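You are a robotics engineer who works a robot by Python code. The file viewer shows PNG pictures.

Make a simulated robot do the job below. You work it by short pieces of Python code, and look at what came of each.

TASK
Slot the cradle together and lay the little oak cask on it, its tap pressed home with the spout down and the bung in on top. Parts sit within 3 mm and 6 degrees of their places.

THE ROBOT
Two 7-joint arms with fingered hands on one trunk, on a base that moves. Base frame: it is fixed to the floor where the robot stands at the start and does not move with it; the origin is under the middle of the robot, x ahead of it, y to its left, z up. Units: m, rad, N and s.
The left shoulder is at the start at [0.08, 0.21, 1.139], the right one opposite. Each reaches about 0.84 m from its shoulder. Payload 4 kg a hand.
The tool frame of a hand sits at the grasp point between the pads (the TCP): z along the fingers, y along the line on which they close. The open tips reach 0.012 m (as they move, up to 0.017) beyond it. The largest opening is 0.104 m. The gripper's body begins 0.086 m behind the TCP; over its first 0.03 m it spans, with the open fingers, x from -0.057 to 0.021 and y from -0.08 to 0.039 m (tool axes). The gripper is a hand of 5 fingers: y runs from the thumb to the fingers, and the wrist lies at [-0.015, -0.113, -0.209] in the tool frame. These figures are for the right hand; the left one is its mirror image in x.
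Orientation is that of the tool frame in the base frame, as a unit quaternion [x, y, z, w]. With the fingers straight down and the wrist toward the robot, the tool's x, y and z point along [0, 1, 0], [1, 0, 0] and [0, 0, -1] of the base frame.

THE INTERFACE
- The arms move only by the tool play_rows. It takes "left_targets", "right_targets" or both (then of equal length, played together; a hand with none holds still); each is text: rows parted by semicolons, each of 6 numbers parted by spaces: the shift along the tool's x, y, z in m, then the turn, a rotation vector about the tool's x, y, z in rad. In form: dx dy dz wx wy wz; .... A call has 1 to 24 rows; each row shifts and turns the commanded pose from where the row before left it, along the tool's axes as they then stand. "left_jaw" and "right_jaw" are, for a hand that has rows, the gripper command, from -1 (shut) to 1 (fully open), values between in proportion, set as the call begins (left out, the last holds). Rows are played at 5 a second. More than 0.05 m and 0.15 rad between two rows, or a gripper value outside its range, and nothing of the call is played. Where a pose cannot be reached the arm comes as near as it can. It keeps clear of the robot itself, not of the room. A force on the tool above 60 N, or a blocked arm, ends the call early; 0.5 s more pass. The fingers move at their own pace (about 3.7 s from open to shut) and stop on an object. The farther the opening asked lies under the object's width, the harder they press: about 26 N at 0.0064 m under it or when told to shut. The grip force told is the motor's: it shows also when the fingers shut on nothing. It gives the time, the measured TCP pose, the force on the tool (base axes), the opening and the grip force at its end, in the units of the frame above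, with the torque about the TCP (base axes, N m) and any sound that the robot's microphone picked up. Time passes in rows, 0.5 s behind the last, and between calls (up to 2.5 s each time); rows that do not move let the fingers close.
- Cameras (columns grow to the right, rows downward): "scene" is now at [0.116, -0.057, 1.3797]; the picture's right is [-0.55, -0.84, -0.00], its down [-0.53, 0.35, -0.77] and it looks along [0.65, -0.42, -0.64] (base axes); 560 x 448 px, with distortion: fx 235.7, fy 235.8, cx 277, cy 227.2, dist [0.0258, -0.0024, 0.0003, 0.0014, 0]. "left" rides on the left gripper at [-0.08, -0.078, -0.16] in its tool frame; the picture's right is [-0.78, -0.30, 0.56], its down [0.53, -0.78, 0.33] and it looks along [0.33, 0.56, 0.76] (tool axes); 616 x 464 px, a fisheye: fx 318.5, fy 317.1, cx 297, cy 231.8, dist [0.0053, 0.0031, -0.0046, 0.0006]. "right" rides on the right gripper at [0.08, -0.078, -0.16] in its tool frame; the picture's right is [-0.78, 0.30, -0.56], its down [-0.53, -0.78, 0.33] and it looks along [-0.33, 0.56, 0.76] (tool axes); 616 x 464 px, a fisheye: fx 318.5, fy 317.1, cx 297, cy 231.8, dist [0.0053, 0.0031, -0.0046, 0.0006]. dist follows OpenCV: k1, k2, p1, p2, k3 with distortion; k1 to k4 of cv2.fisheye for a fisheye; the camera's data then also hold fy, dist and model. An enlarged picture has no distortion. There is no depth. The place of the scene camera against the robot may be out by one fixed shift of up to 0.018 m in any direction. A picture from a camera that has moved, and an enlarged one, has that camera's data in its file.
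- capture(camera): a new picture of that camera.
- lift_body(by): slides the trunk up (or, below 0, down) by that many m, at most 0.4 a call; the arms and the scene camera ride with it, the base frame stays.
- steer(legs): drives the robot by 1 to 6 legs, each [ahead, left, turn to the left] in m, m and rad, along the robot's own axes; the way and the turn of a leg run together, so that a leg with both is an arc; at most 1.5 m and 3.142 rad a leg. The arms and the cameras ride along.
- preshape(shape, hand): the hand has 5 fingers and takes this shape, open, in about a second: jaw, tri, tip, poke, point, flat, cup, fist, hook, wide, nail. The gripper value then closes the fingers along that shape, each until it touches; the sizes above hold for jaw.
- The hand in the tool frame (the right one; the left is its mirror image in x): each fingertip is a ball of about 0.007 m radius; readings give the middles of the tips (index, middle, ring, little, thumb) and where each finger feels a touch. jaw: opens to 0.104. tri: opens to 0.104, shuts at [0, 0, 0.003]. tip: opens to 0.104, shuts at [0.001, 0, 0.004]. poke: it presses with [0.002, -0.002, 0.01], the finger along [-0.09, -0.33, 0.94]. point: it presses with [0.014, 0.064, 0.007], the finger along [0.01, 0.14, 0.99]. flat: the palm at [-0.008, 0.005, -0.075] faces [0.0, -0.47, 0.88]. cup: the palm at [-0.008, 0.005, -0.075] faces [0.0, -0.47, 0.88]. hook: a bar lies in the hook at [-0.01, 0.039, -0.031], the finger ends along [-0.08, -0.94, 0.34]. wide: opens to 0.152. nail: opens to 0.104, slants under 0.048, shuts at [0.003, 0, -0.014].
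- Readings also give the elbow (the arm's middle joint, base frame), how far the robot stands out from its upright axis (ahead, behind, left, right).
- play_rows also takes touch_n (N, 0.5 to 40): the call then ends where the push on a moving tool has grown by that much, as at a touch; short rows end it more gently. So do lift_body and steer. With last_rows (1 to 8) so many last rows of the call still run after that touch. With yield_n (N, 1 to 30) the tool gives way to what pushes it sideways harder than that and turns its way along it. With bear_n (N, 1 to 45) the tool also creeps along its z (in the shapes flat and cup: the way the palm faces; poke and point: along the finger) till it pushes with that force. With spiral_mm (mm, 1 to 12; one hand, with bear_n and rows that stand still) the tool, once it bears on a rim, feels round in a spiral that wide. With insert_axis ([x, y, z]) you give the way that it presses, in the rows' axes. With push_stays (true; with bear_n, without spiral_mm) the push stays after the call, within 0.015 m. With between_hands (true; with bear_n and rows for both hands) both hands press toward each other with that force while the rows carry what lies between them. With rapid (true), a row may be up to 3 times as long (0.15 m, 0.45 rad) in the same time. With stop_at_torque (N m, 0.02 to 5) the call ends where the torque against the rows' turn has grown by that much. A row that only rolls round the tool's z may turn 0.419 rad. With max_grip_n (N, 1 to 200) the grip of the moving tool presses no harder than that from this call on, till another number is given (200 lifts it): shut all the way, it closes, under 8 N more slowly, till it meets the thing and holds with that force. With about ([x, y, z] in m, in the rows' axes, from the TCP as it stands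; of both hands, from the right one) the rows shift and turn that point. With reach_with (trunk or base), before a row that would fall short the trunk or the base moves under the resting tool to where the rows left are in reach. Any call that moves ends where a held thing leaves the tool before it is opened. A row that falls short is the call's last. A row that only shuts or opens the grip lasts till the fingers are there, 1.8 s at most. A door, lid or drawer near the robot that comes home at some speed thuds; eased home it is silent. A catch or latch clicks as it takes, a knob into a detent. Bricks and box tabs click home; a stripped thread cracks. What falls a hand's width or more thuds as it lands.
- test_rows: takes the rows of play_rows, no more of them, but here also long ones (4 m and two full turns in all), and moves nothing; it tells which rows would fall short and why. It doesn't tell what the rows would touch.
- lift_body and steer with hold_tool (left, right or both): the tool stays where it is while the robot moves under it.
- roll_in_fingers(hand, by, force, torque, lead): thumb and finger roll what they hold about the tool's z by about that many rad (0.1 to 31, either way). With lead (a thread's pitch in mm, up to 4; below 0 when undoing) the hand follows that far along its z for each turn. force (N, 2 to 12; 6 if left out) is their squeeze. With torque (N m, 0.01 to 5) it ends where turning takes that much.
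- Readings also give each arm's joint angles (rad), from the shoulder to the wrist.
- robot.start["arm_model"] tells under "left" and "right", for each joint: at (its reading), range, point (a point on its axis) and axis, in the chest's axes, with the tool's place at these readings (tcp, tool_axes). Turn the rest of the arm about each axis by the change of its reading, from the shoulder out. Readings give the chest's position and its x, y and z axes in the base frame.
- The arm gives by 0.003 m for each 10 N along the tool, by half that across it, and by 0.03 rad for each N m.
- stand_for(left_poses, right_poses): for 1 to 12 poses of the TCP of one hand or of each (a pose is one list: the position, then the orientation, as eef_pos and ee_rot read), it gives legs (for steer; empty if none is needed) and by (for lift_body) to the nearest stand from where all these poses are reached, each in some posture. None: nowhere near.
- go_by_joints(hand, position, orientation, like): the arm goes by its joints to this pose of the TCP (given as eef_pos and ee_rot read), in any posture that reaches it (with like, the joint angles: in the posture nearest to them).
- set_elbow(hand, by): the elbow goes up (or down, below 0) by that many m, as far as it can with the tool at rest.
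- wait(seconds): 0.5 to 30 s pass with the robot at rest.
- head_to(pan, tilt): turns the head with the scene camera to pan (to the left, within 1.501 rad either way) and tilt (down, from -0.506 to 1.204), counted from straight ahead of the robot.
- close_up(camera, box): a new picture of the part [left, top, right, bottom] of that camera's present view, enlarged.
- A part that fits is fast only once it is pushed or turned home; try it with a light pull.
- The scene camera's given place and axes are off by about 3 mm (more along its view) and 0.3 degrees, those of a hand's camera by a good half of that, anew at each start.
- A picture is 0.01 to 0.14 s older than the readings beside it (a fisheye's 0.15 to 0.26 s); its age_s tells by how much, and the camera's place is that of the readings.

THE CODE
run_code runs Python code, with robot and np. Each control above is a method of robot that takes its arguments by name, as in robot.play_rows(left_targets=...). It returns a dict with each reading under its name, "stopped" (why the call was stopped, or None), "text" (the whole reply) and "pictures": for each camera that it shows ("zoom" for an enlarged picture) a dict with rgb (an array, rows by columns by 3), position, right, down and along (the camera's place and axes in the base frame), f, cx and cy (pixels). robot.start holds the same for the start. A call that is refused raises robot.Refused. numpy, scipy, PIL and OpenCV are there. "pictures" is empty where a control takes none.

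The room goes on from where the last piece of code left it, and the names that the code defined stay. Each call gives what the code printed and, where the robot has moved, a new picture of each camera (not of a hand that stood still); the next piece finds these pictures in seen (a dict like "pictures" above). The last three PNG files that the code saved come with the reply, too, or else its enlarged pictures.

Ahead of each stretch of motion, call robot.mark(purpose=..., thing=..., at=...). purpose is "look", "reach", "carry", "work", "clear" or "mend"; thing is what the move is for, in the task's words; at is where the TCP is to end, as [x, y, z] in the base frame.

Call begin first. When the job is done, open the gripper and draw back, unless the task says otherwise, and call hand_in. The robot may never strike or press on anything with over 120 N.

Request:
begin()

```text
The code runs in /workdir/runs/start0.
clock: 0.0
left_eef_pos: [0.4944, -0.003, 1.0896]
left_ee_rot: [0.707, 0.707, 0.0, -0.001]
left_contact_force: [-0.1, 0.3, 0.4]
left_torque: [-0.01, 0.03, 0.0]
left_gripper_width: 0.1037
left_finger_force: 0.0
left_shape: jaw
left_fingertips: [[-0.0061, 0.0578, 0.0031], [0.0111, 0.0594, 0.0034], [0.0277, 0.0597, -0.0002], [0.0435, 0.0568, -0.019], [0.0003, -0.0597, 0.0011]]
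left_joint angles: [-0.885, 1.258, 0.393, 1.592, -0.845, -2.014, -0.042]
left_elbow: [0.2509, -0.011, 1.0305]
right_eef_pos: [0.3409, -0.4839, 1.0909]
right_ee_rot: [0.707, 0.707, 0.001, -0.001]
right_contact_force: [0.2, 0.2, 0.6]
right_torque: [0.01, 0.0, -0.01]
right_gripper_width: 0.1038
right_finger_force: 0.1
right_shape: jaw
right_fingertips: [[0.0057, 0.0579, 0.003], [-0.0114, 0.0592, 0.0041], [-0.0281, 0.0586, -0.0004], [-0.043, 0.057, -0.0193], [-0.0001, -0.0588, 0.0023]]
right_joint angles: [1.503, 1.267, -0.476, 1.724, 1.33, -2.012, -0.096]
right_elbow: [0.091, -0.4895, 1.0336]
trunk travel left (down, up): [-0.514, 0.326]
robot x, y, heading: [0.0021, -0.003, -0.002]
stands out: [0.57, 0.27, 0.299, 0.555]
chest position: [0.0031, -0.0023, 1.139]
chest axes: [[1.0, 0.0, -0.002], [0.0, 1.0, 0.002], [0.002, -0.002, 1.0]]
head pan, tilt: [-0.578, 0.686]
at 0 s; pictures: scene, right, left
```

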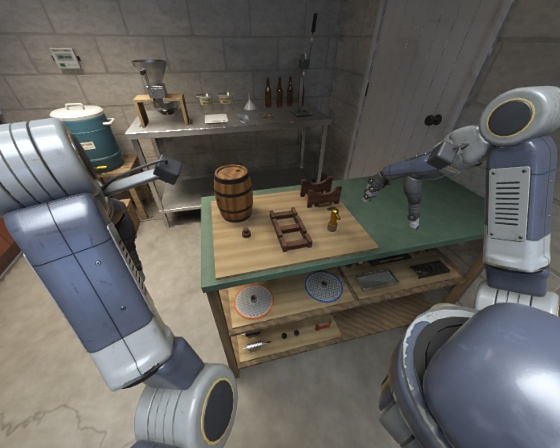

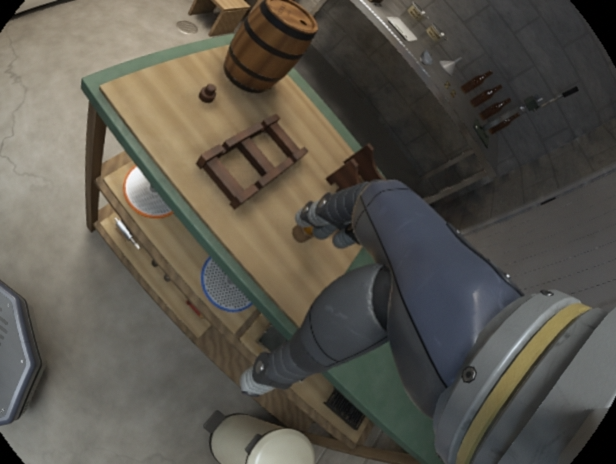

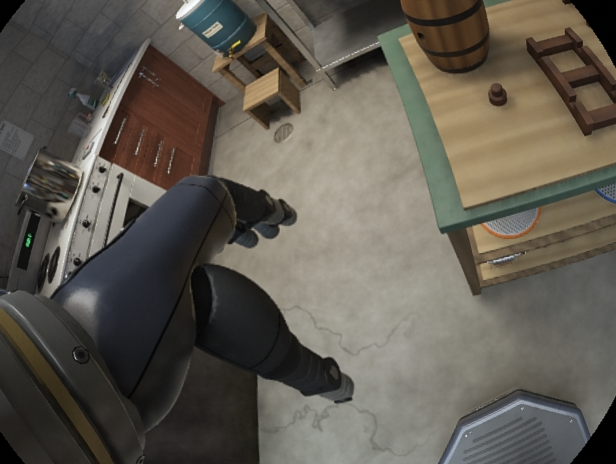

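```python
print(robot.start.keys())
for k,v in robot.start['pictures'].items():
    print(k,{a:(b if a!='rgb' else b.shape) for a,b in v.items()})
print(robot.start['arm_model'])
from PIL import Image
r=robot.close_up(camera='scene',box=[200,150,380,290])
z=r['pictures']['zoom']; print({a:(b if a!='rgb' else b.shape) for a,b in z.items()})
print(r['text'])
```

```text
dict_keys(['stopped', 'text', 'clock', 'left_eef_pos', 'left_ee_rot', 'left_contact_force', 'left_torque', 'left_gripper_width', 'left_finger_force', 'left_shape', 'left_fingertips', 'left_joint angles', 'left_elbow', 'right_eef_pos', 'right_ee_rot', 'right_contact_force', 'right_torque', 'right_gripper_width', 'right_finger_force', 'right_shape', 'right_fingertips', 'right_joint angles', 'right_elbow', 'trunk travel left (down, up)', 'robot x, y, heading', 'stands out', 'chest position', 'chest axes', 'head pan, tilt', 'pictures', 'arm_model'])
scene {'position': array([ 0.116 , -0.057 ,  1.3797]), 'right': array([-5.457e-01, -8.380e-01, -6.000e-04]), 'down': array([-0.5326,  0.3474, -0.7718]), 'along': array([ 0.6469, -0.4209, -0.6359]), 'f': 235.7, 'cx': 277.0, 'cy': 227.2, 'fy': 235.8, 'dist': array([ 0.0258, -0.0024,  0.0003,  0.0014,  0.    ]), 'model': 'radial', 'age_s': 0.091, 'rgb': (448, 560, 3)}
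right {'position': array([ 0.2643, -0.4056,  1.2501]), 'right': array([ 0.2954, -0.7763,  0.5568]), 'down': array([-0.7778, -0.5338, -0.3317]), 'along': array([ 0.5548, -0.3351, -0.7616]), 'f': 318.5, 'cx': 297.0, 'cy': 231.8, 'fy': 317.1, 'dist': array([ 0.0053,  0.0031, -0.0046,  0.0006]), 'model': 'fisheye', 'age_s': 0.218, 'rgb': (464, 616, 3)}
left {'position': array([ 0.4171, -0.0845,  1.2516]), 'right': array([-0.2965, -0.7767, -0.5557]), 'down': array([-0.778 ,  0.534 , -0.3311]), 'along': array([ 0.5539,  0.3341, -0.7627]), 'f': 318.5, 'cx': 297.0, 'cy': 231.8, 'fy': 317.1, 'dist': array([ 0.0053,  0.0031, -0.0046,  0.0006]), 'model': 'fisheye', 'age_s': 0.223, 'rgb': (464, 616, 3)}
{'left': {'at': [-0.88523, 1.25838, 0.39218, 1.59244, -0.84491, -2.01324, -0.04119], 'range': [[-1.8675, 1.8675], [-1.15192, 2.16421], [-2.56563, 2.56563], [0.03491, 2.56563], [-2.86234, 2.86234], [-2.00713, 2.00713], [-3.00197, 3.00197]], 'point': [[0.0776, 0.2124, 0.0698], [0.0777, 0.2123, -0.0002], [0.132, 0.1459, -0.0276], [0.2492, -0.0093, -0.1092], [0.2812, 0.0092, -0.0184], [0.3752, 0.0173, 0.1625], [0.4175, 0.0171, 0.1067]], 'axis': [[-0.002, 0.002, 1.0], [-0.774, -0.6332, -0.0003], [-0.6031, 0.7372, 0.3048], [-0.6416, -0.6753, 0.3637], [-0.4608, -0.0398, -0.8866], [0.0327, -0.9991, 0.0278], [-0.6041, 0.0024, 0.7969]], 'slides': [False, False, False, False, False, False, False], 'tcp': [0.4893, 0.0017, -0.0464], 'tool_axes': [[0.0, 1.0, -0.0029], [1.0, 0.0, 0.0029], [0.0029, -0.0029, -1.0]]}, 'right': {'at': [1.5029, 1.26728, -0.47647, 1.72369, 1.32994, -2.01271, -0.09617], 'range': [[-1.8675, 1.8675], [-1.15192, 2.16421], [-2.56563, 2.56563], [0.03491, 2.56563], [-2.86234, 2.86234], [-2.00713, 2.00713], [-3.00197, 3.00197]], 'point': [[0.0776, -0.2076, 0.0707], [0.0777, -0.2077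, 0.0007], [0.0836, -0.2935, -0.0261], [0.0879, -0.4889, -0.1054], [0.1292, -0.4774, -0.0172], [0.2227, -0.4946, 0.1633], [0.265, -0.4948, 0.1075]], 'axis': [[0.002, -0.002, -1.0], [-0.9977, -0.0679, -0.0018], [0.0654, -0.9527, -0.2969], [-0.8782, -0.1962, 0.4363], [0.4584, -0.0843, 0.8847], [-0.0766, -0.9955, -0.0552], [0.6043, -0.0023, -0.7967]], 'slides': [False, False, False, False, False, False, False], 'tcp': [0.3368, -0.4802, -0.0456], 'tool_axes': [[0.0, 1.0, -0.0029], [1.0, 0.0, 0.0031], [0.0031, -0.0029, -1.0]]}}
{'position': array([ 0.116 , -0.057 ,  1.3797]), 'right': array([-5.457e-01, -8.380e-01, -6.000e-04]), 'down': array([-0.5326,  0.3474, -0.7718]), 'along': array([ 0.6469, -0.4209, -0.6359]), 'f': 736.6, 'cx': 240.2, 'cy': 245.1, 'age_s': 0.091, 'rgb': (445, 560, 3)}
3.13 times; it has an f, cx and cy of its own
at 0 s; pictures: 002_zoom.png
```

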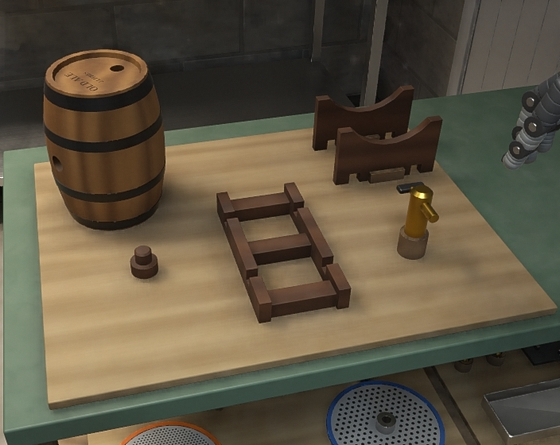

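```python
import cv2, pickle
Z={}
def cu(name,cam,box,scale=1):
    r=robot.close_up(camera=cam,box=box)
    z=r['pictures']['zoom']; Z[name]=z
    im=Image.fromarray(z['rgb'])
    if scale!=1: im=im.resize((int(im.width*scale),int(im.height*scale)),Image.LANCZOS)
    im.save(name+'.png')
    print(name,z['rgb'].shape,z['f'],z['cx'],z['cy'])
    return z
cu('s_boards','scene',[290,165,360,240],2)
cu('s_frame','scene',[255,195,325,260],2)
cu('s_cask','scene',[195,155,280,245],2)
```

```text
s_boards (445, 560, 3) 1401.9 -4.4 369.1
s_frame (445, 560, 3) 1616.9 191.0 220.7
s_cask (445, 560, 3) 1169.2 475.3 357.2
at 0 s; pictures: s_boards.png, s_frame.png, s_cask.png
```

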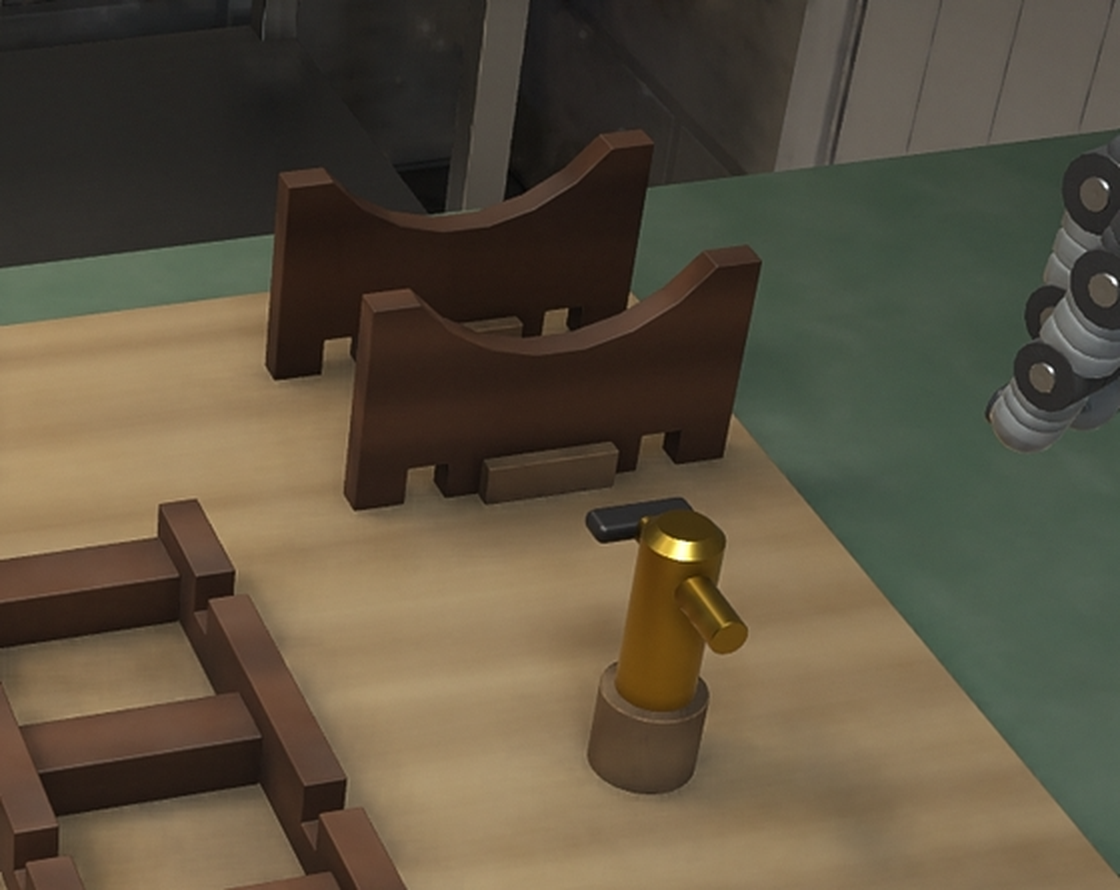

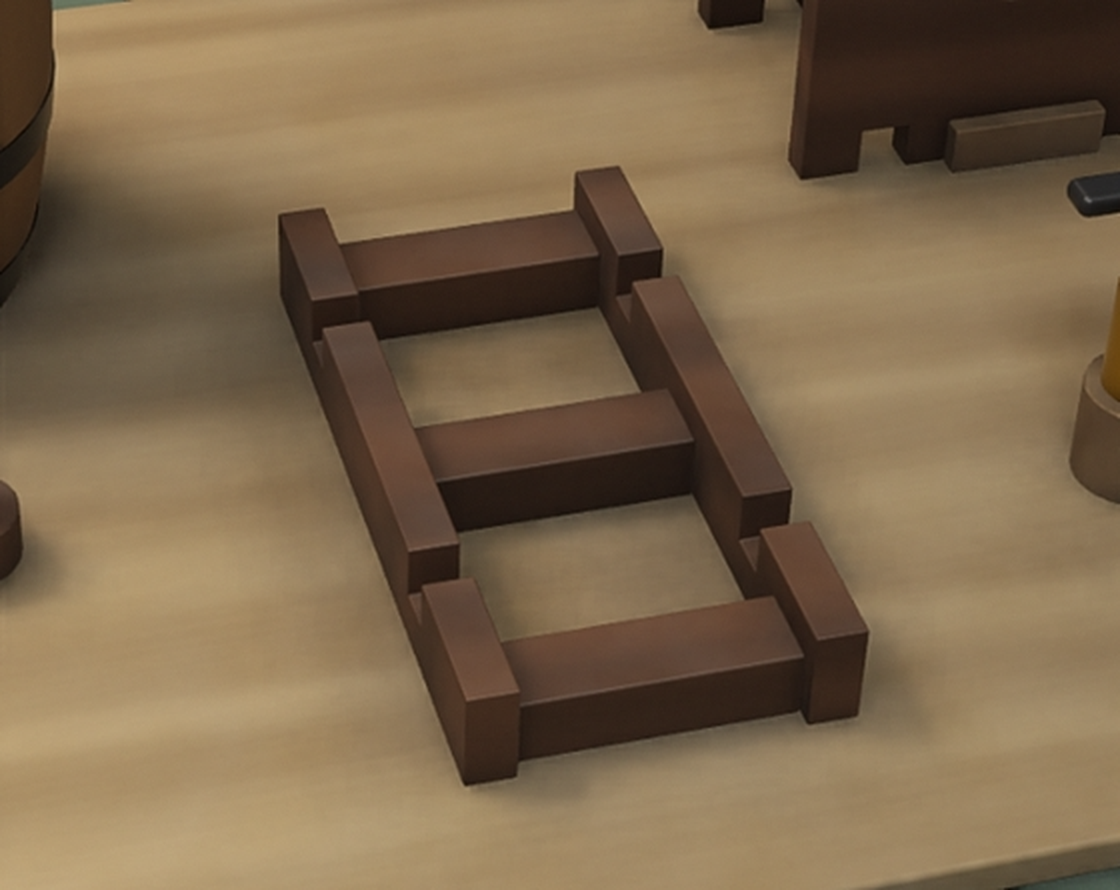

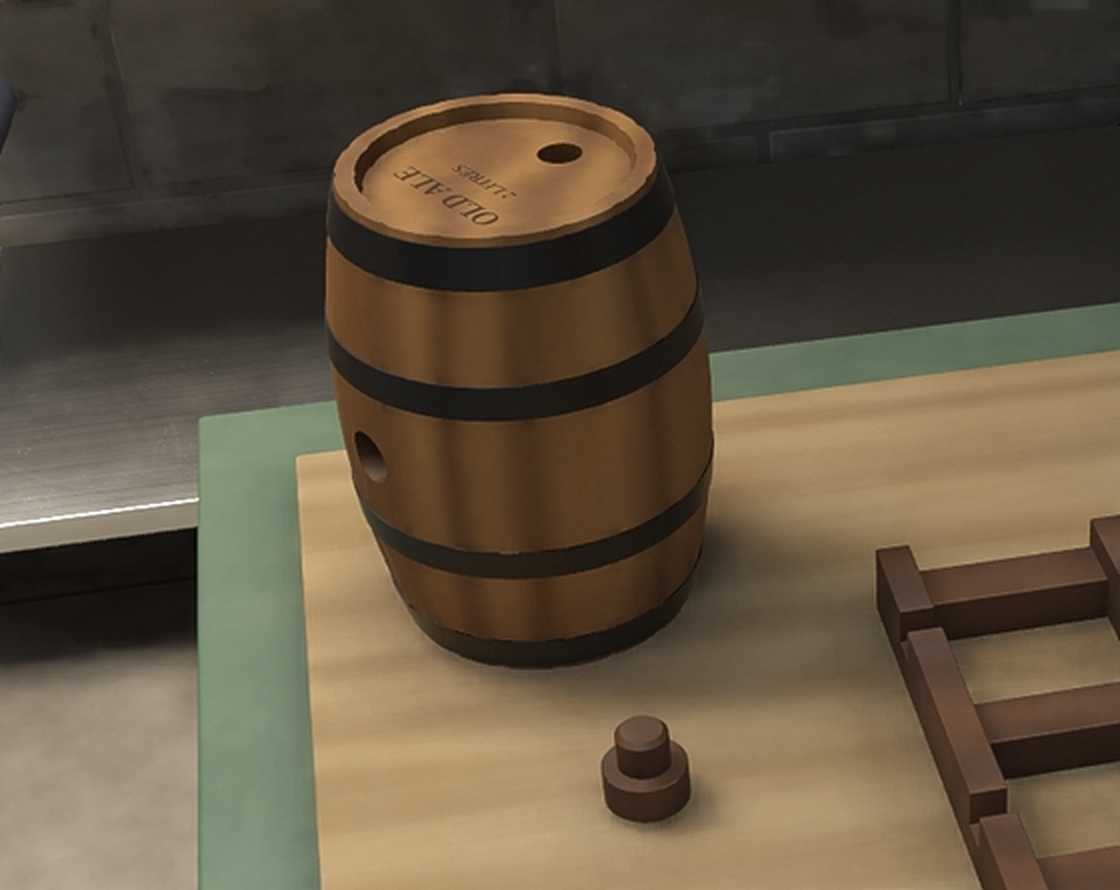

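```python
cu('l_bung','left',[458,60,538,125],2)
cu('r_frame','right',[185,105,320,215],2)
cu('r_cask','right',[185,0,335,115],2)
```

```text
l_bung (616, 616, 3) 1218.0 -702.7 1013.9
r_frame (616, 616, 3) 1325.7 514.6 635.6
r_cask (616, 616, 3) 1025.9 465.5 990.3
at 0 s; pictures: l_bung.png, r_frame.png, r_cask.png
```

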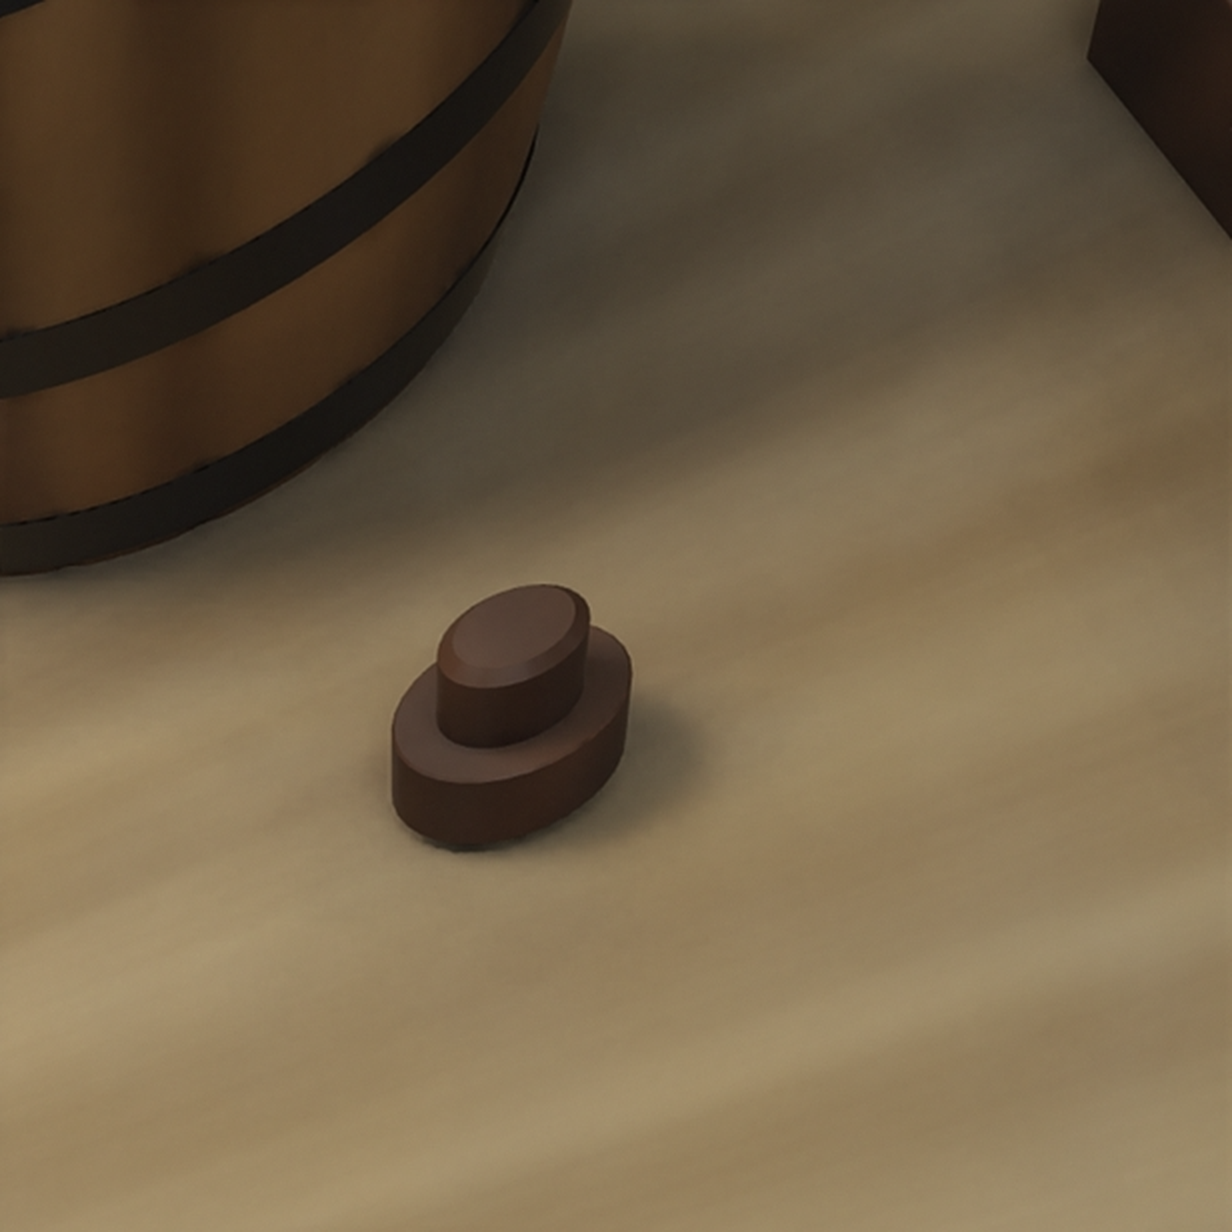

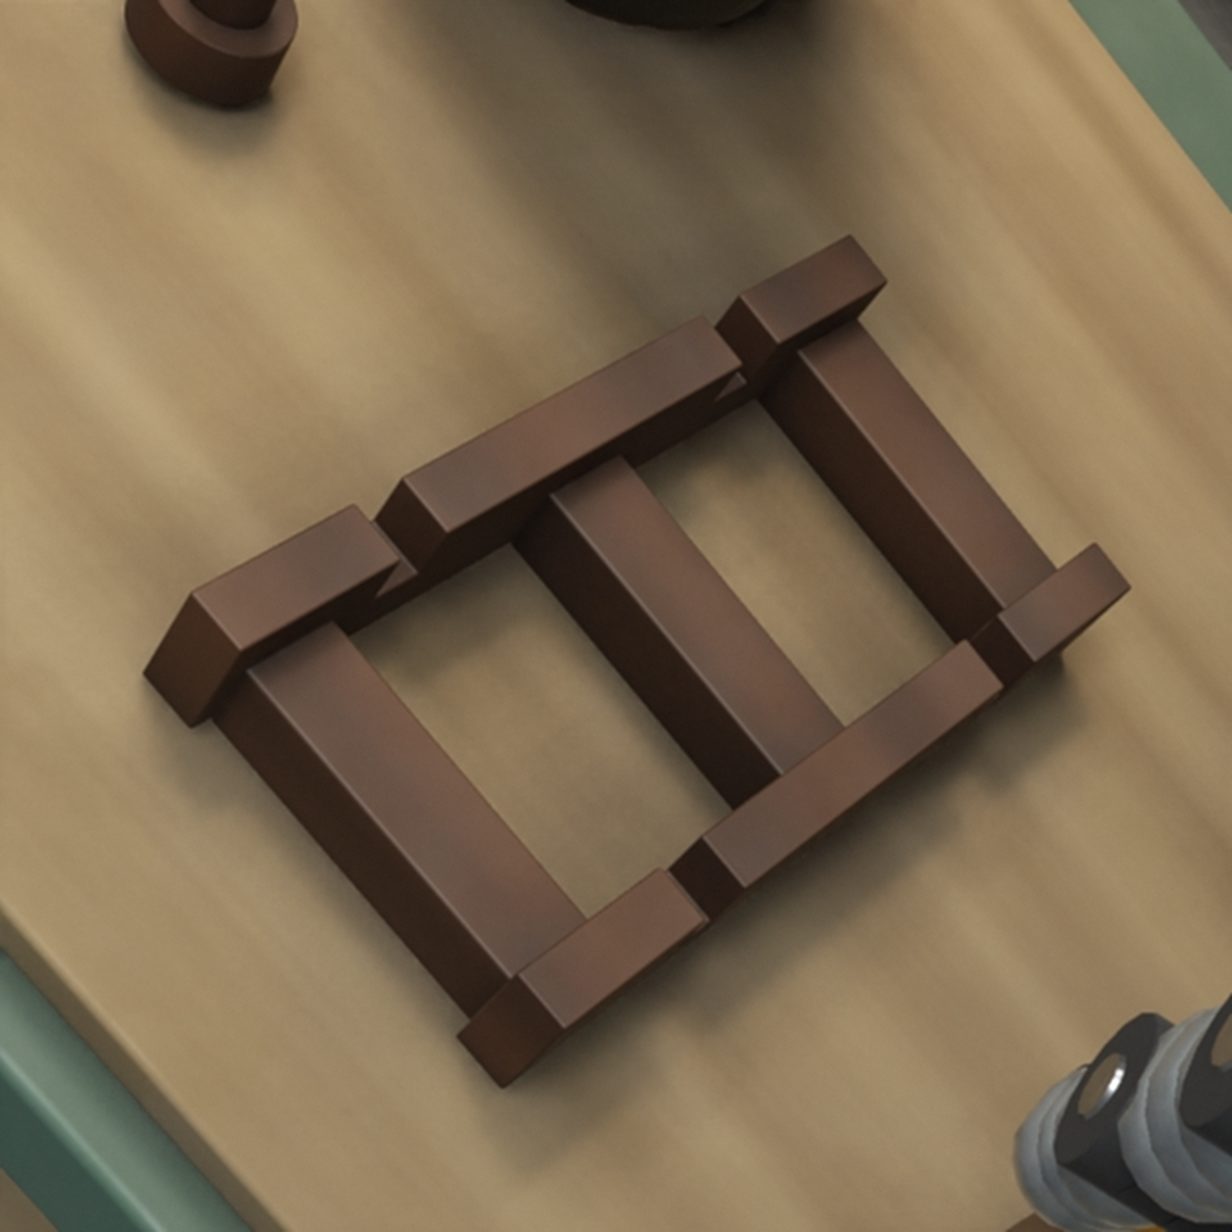

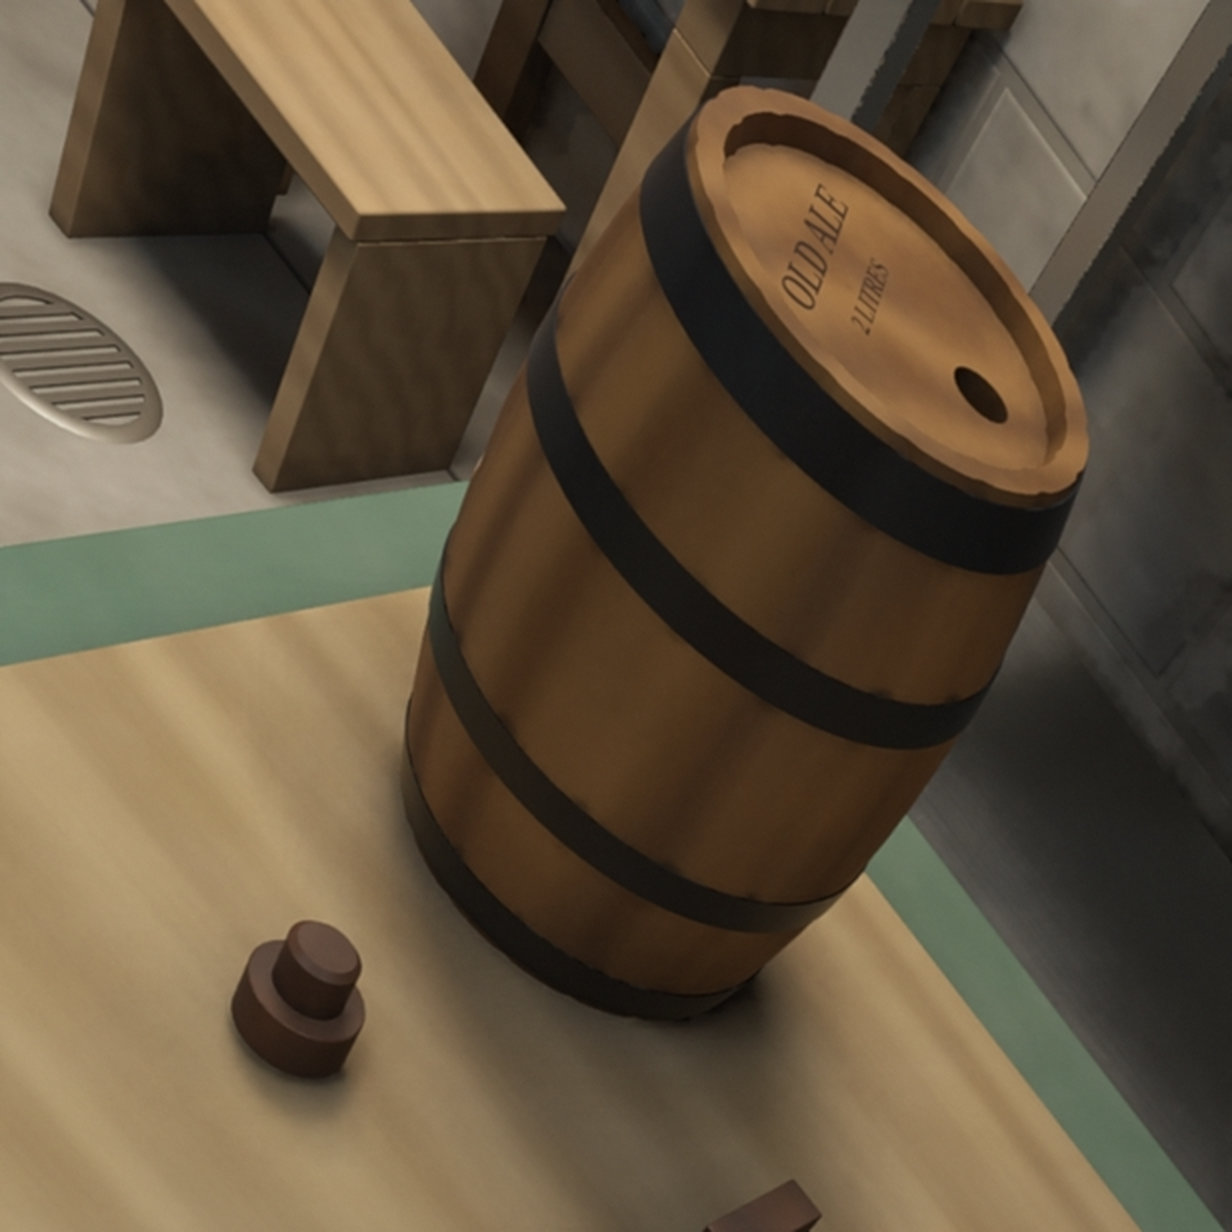

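```python
cu('l_frame','left',[480,15,616,140],2)
cu('s_bung','scene',[226,215,266,247],2)
cu('l_cask','left',[380,0,520,110],2)
```

```text
l_frame (616, 616, 3) 340.7 -114.8 730.4
s_bung (445, 560, 3) 3286.2 712.0 169.9
l_cask (616, 616, 3) 755.5 -212.1 896.3
at 0 s; pictures: l_frame.png, s_bung.png, l_cask.png
```

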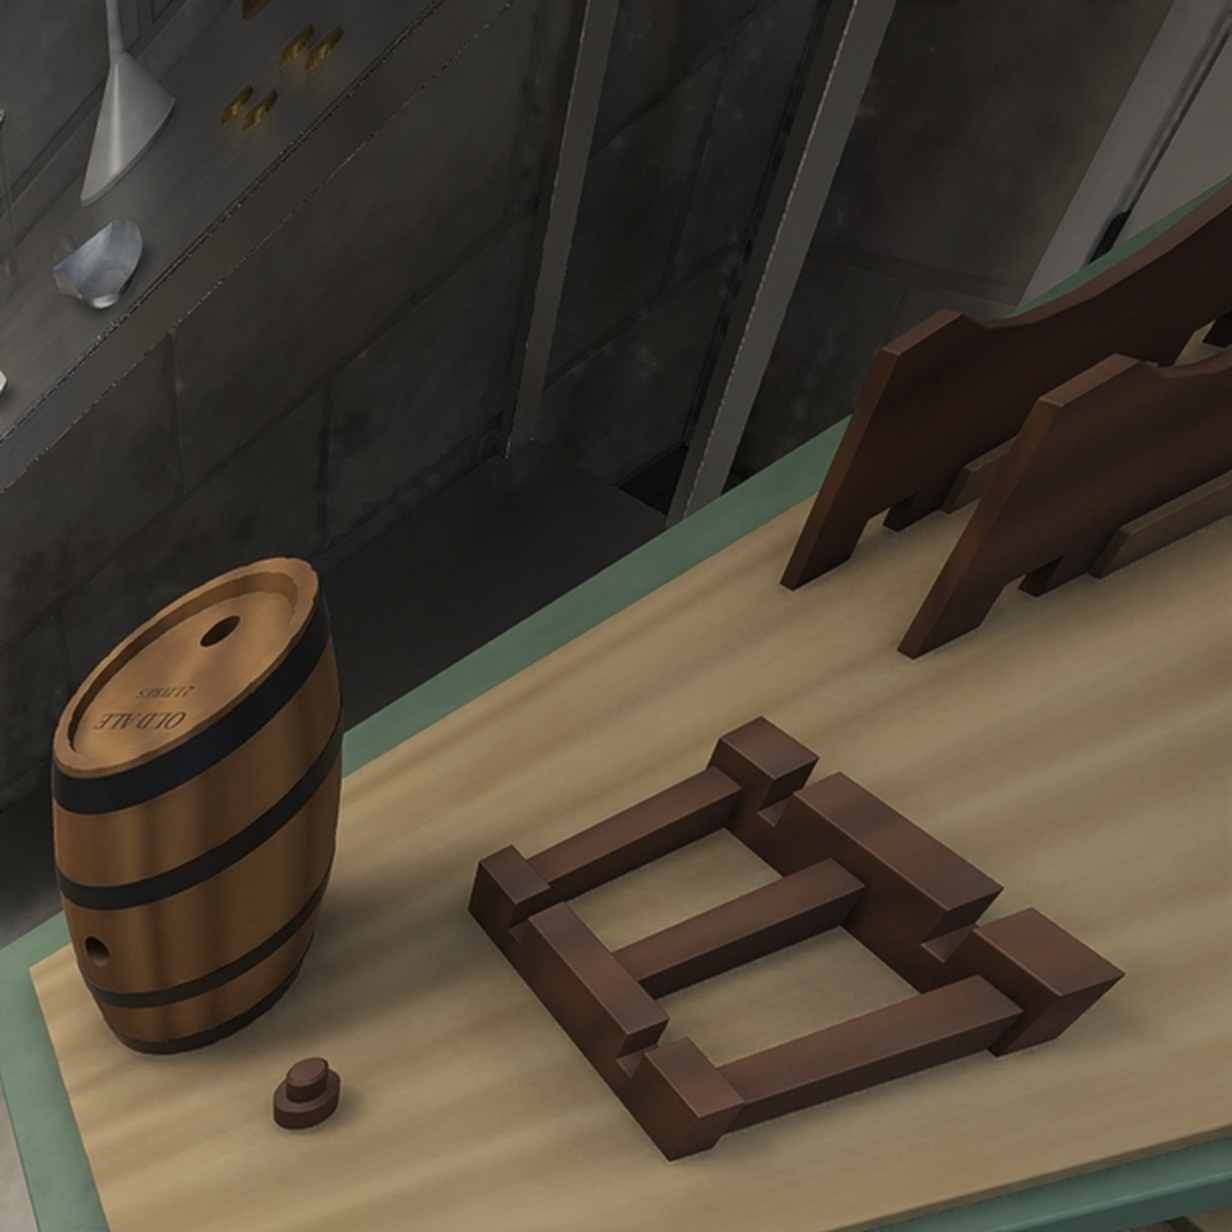

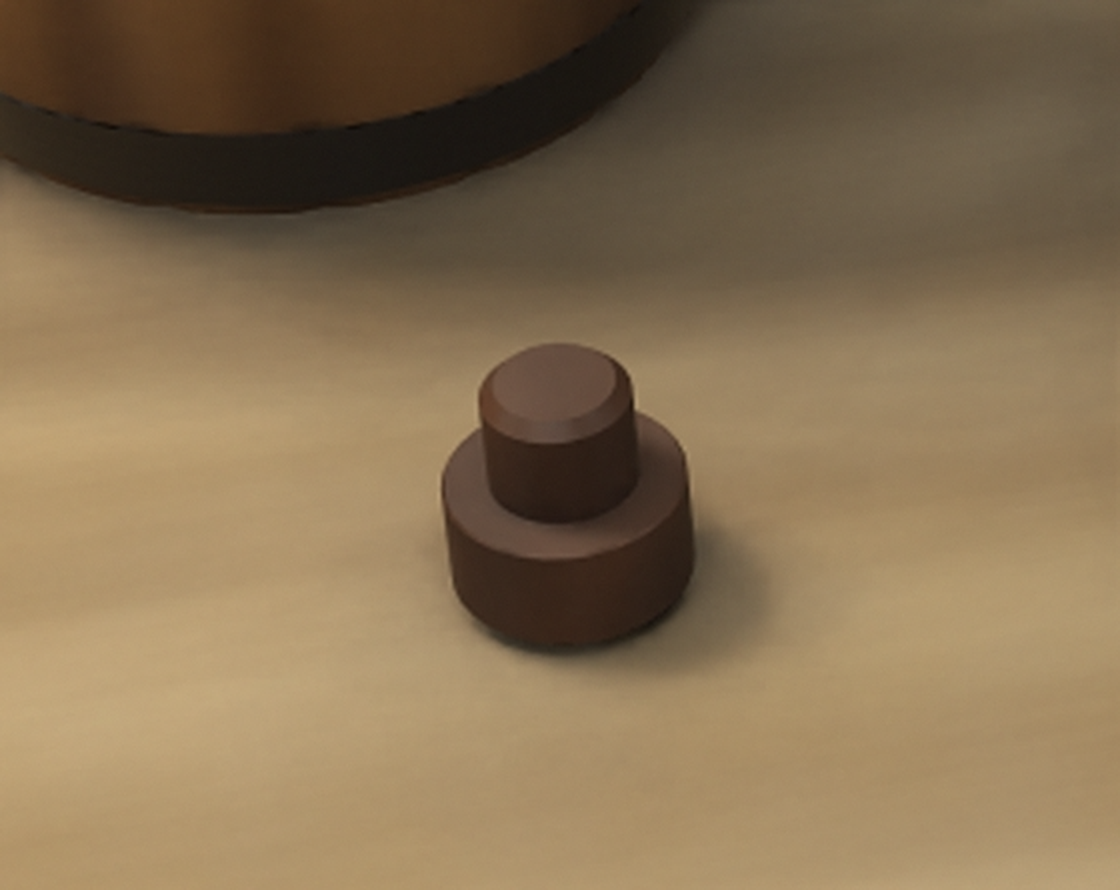

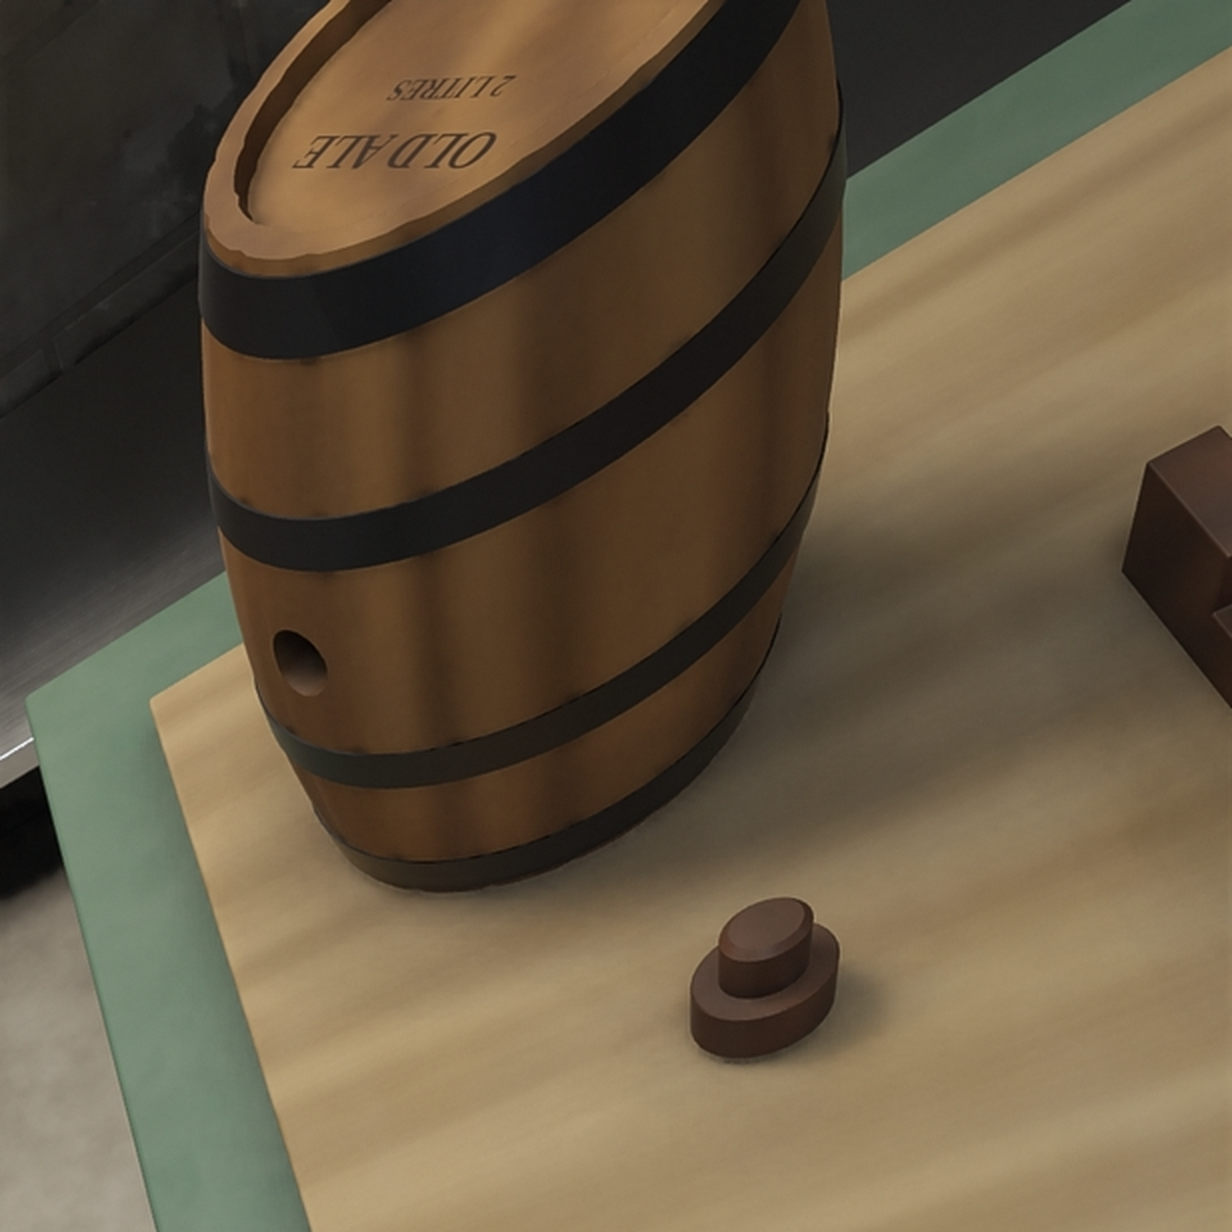

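```python
from scipy.spatial.transform import Rotation as Rot
from scipy.optimize import least_squares
np.set_printoptions(precision=4,suppress=True,linewidth=160)
def ray(z,u,v,s=2):
    if isinstance(z,str): z=Z[z]
    u=(u+0.5)/s-0.5; v=(v+0.5)/s-0.5
    if z.get('model')=='fisheye':
        K=np.array([[z['f'],0,z['cx']],[0,z['fy'],z['cy']],[0,0,1]])
        x,y=cv2.fisheye.undistortPoints(np.array([[[u,v]]],float),K,np.array(z['dist'],float))[0,0]
    elif z.get('model')=='radial':
        K=np.array([[z['f'],0,z['cx']],[0,z['fy'],z['cy']],[0,0,1]])
        x,y=cv2.undistortPoints(np.array([[[u,v]]],float),K,np.array(z['dist'],float))[0,0]
    else:
        x=(u-z['cx'])/z['f']; y=(v-z['cy'])/z['f']
    d=z['right']*x+z['down']*y+z['along']
    return np.array(z['position'],float),d/np.linalg.norm(d)
def proj(z,P,s=2):
    if isinstance(z,str): z=Z[z]
    d=np.atleast_2d(P)-z['position']
    w=d@z['along']
    u=z['cx']+z['f']*(d@z['right'])/w; v=z['cy']+z['f']*(d@z['down'])/w
    return np.stack([(u+0.5)*s-0.5,(v+0.5)*s-0.5],-1)
def tri(*obs):
    A=np.zeros((3,3));b=np.zeros(3);R=[]
    for o in obs:
        p,d=ray(*o);M=np.eye(3)-np.outer(d,d);A+=M;b+=M@p;R.append((p,M))
    X=np.linalg.solve(A,b)
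    return X,[round(float(np.linalg.norm(M@(X-p)))*1000,1) for p,M in R]
def onz(z,u,v,h,s=2):
    p,d=ray(z,u,v,s); return p+d*(h-p[2])/d[2]
# frame top corners
pts={
'nearL_out':[('s_frame',466,700),('r_frame',193,594),('l_frame',702,1119)],
'nearL_in':[('s_frame',520,692),('r_frame',241,651),('l_frame',744,1102)],
'nearR_in':[('s_frame',816,640),('r_frame',519,975),('l_frame',1060,997)],
'nearR_out':[('s_frame',868,631),('r_frame',565,1028),('l_frame',1125,974)],
'farL_out':[('s_frame',278,214),('r_frame',850,235),('l_frame',480,862)],
'farL_in':[('s_frame',325,209),('r_frame',887,281),('l_frame',512,845)],
'farR_in':[('s_frame',575,172),('r_frame',1095,543),('l_frame',721,739)],
'farR_out':[('s_frame',619,166),('r_frame',1131,587),('l_frame',763,716)],
'nearL_out_bot':[('s_frame',465,785),('r_frame',144,674),('l_frame',669,1160)],
'nearR_in_bot':[('s_frame',809,723),('r_frame',458,1038),('l_frame',999,1056)],
'taphole':[('s_cask',559,153),('r_cask',981,394),('l_frame',220,631)],
'bungtop':[('s_bung',554,382),('r_cask',326,948),('l_bung',514,627)],
}
for k,o in pts.items():
    print(k,tri(*o),'hands only',tri(*o[1:]))
print('bunghole',tri(('s_cask',371,457),('l_cask',300,663)))
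```

```text
nearL_out (array([ 0.5798, -0.3835,  0.8386]), [5.3, 2.5, 3.5]) hands only (array([ 0.5791, -0.3836,  0.844 ]), [0.2, 0.2])
nearL_in (array([ 0.5764, -0.3962,  0.8378]), [5.6, 2.3, 4.1]) hands only (array([ 0.576 , -0.3959,  0.8435]), [0.9, 0.9])
nearR_in (array([ 0.5506, -0.4679,  0.8392]), [5.9, 2.2, 4.5]) hands only (array([ 0.5501, -0.4673,  0.8452]), [0.9, 0.9])
nearR_out (array([ 0.546 , -0.4801,  0.8399]), [6.2, 2.2, 4.7]) hands only (array([ 0.5456, -0.4792,  0.8462]), [1.1, 1.1])
farL_out (array([ 0.7782, -0.4513,  0.8381]), [5.5, 1.4, 4.4]) hands only (array([ 0.7777, -0.4511,  0.8422]), [1.5, 1.5])
farL_in (array([ 0.7736, -0.4639,  0.8383]), [6.0, 1.6, 4.7]) hands only (array([ 0.7732, -0.4635,  0.8426]), [1.7, 1.7])
farR_in (array([ 0.7476, -0.5354,  0.8392]), [5.8, 1.5, 4.6]) hands only (array([ 0.7471, -0.5349,  0.8435]), [1.6, 1.6])
farR_out (array([ 0.7429, -0.5479,  0.8398]), [6.2, 1.4, 5.1]) hands only (array([ 0.7425, -0.5473,  0.8443]), [1.9, 1.9])
nearL_out_bot (array([ 0.5811, -0.3839,  0.8086]), [5.5, 2.3, 4.2]) hands only (array([ 0.5804, -0.3837,  0.8147]), [1.0, 1.0])
nearR_in_bot (array([ 0.5504, -0.4682,  0.8104]), [5.8, 2.2, 4.5]) hands only (array([ 0.5499, -0.4674,  0.8168]), [1.0, 1.0])
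taphole (array([ 0.8734, -0.3747,  0.9923]), [5.6, 0.4, 5.2]) hands only (array([ 0.875 , -0.3751,  0.9946]), [2.4, 2.4])
bungtop (array([ 0.7253, -0.3188,  0.8409]), [5.1, 1.7, 3.9]) hands only (array([ 0.7246, -0.319 ,  0.8452]), [1.3, 1.3])
bunghole (array([ 0.89  , -0.2905,  0.8763]), [3.8, 3.8])
at 0 s; pictures: none, as the robot has not moved
```

```python
def res(x):
    out=[]
    for k,o in pts.items():
        A=np.zeros((3,3));b=np.zeros(3);R=[]
        for oo in o:
            p,d=ray(*oo)
            i={'s':0,'r':1,'l':2}[oo[0][0]]
            p=p+x[6*i:6*i+3]; d=Rot.from_rotvec(x[6*i+3:6*i+6]).apply(d)
            M=np.eye(3)-np.outer(d,d);A+=M;b+=M@p;R.append((p,M))
        X=np.linalg.solve(A,b)
        XX[k]=X
        for p,M in R: out+=list(M@(X-p)/0.0004)
    top=[XX[k][2] for k in list(pts)[:8]]
    out+=list((np.array(top)-np.mean(top))/0.0004)
    sig=np.array([.012]*3+[.004]*3+([.0015]*3+[.0025]*3)*2)
    return np.r_[out,x/sig]
XX={}
sol=least_squares(res,np.zeros(18),x_scale=0.001)
print(sol.x.reshape(3,6),sol.cost); res(sol.x)
for k in XX: print(k,XX[k])
cal=sol.x.reshape(3,6)
def corr(name):
    z=dict(Z[name]); i={'s':0,'r':1,'l':2}[name[0]]
    R=Rot.from_rotvec(cal[i,3:])
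    z['position']=z['position']+cal[i,:3]
    for a in ('right','down','along'): z[a]=R.apply(z[a])
    return z
C={n:corr(n) for n in Z}
zt=XX['nearL_out_bot'][2]
print('table',zt)
S0=dict(robot.start['pictures']['scene']); Z['s_0']=S0; C['s_0']=corr('s_0')
for n,(u,v) in dict(matNL=(215.5,277.5),matNR=(379,248),matFL=(211,202),tNL=(201,281),tFL=(201,197),tNR=(484,229)).items():
    print(n,onz(C['s_0'],u,v,zt if n[0]=='m' else zt-0.006,1))
for n,(u,v) in dict(b1L=(356,509),b1R=(724,457),b2L=(275,379),b1s1=(404,502),b1s2=(449,497),b1s3=(636,469),b1s4=(677,463)).items():
    print(n,onz(C['s_boards'],u,v,zt))
```

```text
[[ 0.0047 -0.0025  0.0073 -0.0005  0.0002  0.0027]
 [-0.0012  0.0007  0.0022  0.0017 -0.0024  0.0016]
 [ 0.0011 -0.0007 -0.0023  0.0025 -0.0012 -0.0013]] 15.795610978902312
nearL_out [ 0.5797 -0.3811  0.845 ]
nearL_in [ 0.5764 -0.3938  0.8441]
nearR_in [ 0.5513 -0.4654  0.8446]
nearR_out [ 0.5468 -0.4776  0.8452]
farL_out [ 0.7766 -0.4483  0.8444]
farL_in [ 0.7721 -0.461   0.8444]
farR_in [ 0.747  -0.5324  0.8446]
farR_out [ 0.7425 -0.5449  0.8451]
nearL_out_bot [ 0.5809 -0.3815  0.8154]
nearR_in_bot [ 0.551  -0.4656  0.8163]
taphole [ 0.8714 -0.3726  0.9972]
bungtop [ 0.7228 -0.3166  0.8485]
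table 0.8154386457841851
matNL [ 0.6036 -0.1504  0.8154]
matNR [ 0.4194 -0.6689  0.8154]
matFL [ 1.0058 -0.2883  0.8154]
tNL [ 0.6201 -0.11    0.8094]
tFL [ 1.079  -0.2675  0.8094]
tNR [ 0.2799 -1.0848  0.8094]
b1L [ 0.7407 -0.6154  0.8154]
b1R [ 0.6937 -0.749   0.8154]
b2L [ 0.8251 -0.6437  0.8154]
b1s1 [ 0.7348 -0.6325  0.8154]
b1s2 [ 0.7285 -0.6481  0.8154]
b1s3 [ 0.7053 -0.7166  0.8154]
b1s4 [ 0.7001 -0.7319  0.8154]
at 0 s; pictures: none, as the robot has not moved
```

```python
rim={'s_cask':[(333,178),(345,148),(380,121),(440,99),(500,93),(560,96),(620,112),(650,135),(658,158),(645,188),(600,221),(540,242),(470,248),(400,236),(350,210)],
'r_cask':[(740,86),(800,98),(880,146),(960,216),(1040,312),(1083,400),(1087,450),(1075,485),(1030,505),(960,492),(880,441),(800,366),(730,272),(690,180),(690,125)],
'l_frame':[(290,558),(316,575),(315,605),(270,672),(200,731),(130,769),(80,777),(55,752),(70,700),(130,636),(200,586),(250,563)]}
def rres(x):
    out=[]
    for n,l in rim.items():
        for u,v in l:
            P=onz(C[n],u,v,x[2]); out.append(np.hypot(P[0]-x[0],P[1]-x[1])-x[3])
    return np.array(out)*1000
s=least_squares(rres,[0.87,-0.34,1.0,0.055]);print(s.x,np.abs(s.fun).max())
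cx_,cy_,ztop,rr=s.x
def sil(n,u,v):
    p,d=ray(C[n],u,v)
    # closest approach to axis
    t=-((p[0]-cx_)*d[0]+(p[1]-cy_)*d[1])/(d[0]**2+d[1]**2)
    P=p+t*d
    return np.hypot(P[0]-cx_,P[1]-cy_),P[2]
for o in [('s_cask',325,280),('s_cask',331,385),('s_cask',355,490),('s_cask',712,400),('s_cask',700,300),('s_cask',707,510),('r_cask',490,450),('r_cask',910,815),('r_cask',980,700),('r_cask',530,360)]:
    print(o,sil(*o))
print('bunghole',tri((C['s_cask'],371,457),(C['l_cask'],300,663)))
h=XX['taphole']
print('taphole rel',h-[cx_,cy_,ztop], np.degrees(np.arctan2(h[1]-cy_,h[0]-cx_)))
print('taphole dia',np.linalg.norm(onz(C['s_cask'],537,154,h[2])-onz(C['s_cask'],582,152,h[2])))
b=XX['bungtop']
print('bung small dia',np.linalg.norm(onz(C['s_bung'],479,402,b[2]-0.002)-onz(C['s_bung'],633,392,b[2]-0.002)))
for hh in (0.828,0.830,0.832,0.834):
    A=onz(C['s_bung'],442,487,hh);B=onz(C['s_bung'],689,472,hh);print(hh,(A+B)/2,np.linalg.norm(A-B))
```

```text
[ 0.8673 -0.3458  1.0009  0.0602] 3.4332946902651678
('s_cask', 325, 280) (np.float64(0.06692410484438924), np.float64(0.9650723382919894))
('s_cask', 331, 385) (np.float64(0.07202320066365578), np.float64(0.9215625197998047))
('s_cask', 355, 490) (np.float64(0.07073668325036093), np.float64(0.8736123192378011))
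('s_cask', 712, 400) (np.float64(0.07164039789950279), np.float64(0.896536288955958))
('s_cask', 700, 300) (np.float64(0.06996683467029564), np.float64(0.9411467021107871))
('s_cask', 707, 510) (np.float64(0.06622651060293613), np.float64(0.8442479035518629))
('r_cask', 490, 450) (np.float64(0.07055310206707337), np.float64(0.9057604977983094))
('r_cask', 910, 815) (np.float64(0.07181597247030802), np.float64(0.9031218881485659))
('r_cask', 980, 700) (np.float64(0.06917734606527941), np.float64(0.942455168722184))
('r_cask', 530, 360) (np.float64(0.07037520568824397), np.float64(0.9316391964990798))
bunghole (array([ 0.8536, -0.2765,  0.9073]), [0.2, 0.2])
taphole rel [ 0.0041 -0.0268 -0.0037] -81.25748507357295
taphole dia 0.016529011971465727
bung small dia 0.01961277801138076
0.828 [ 0.7273 -0.3188  0.828 ] 0.03205439096941867
0.83 [ 0.7252 -0.3179  0.83  ] 0.03193971063995055
0.832 [ 0.723  -0.3169  0.832 ] 0.03182503031048243
0.834 [ 0.7208 -0.316   0.834 ] 0.0317103499810142
at 0 s; pictures: none, as the robot has not moved
```

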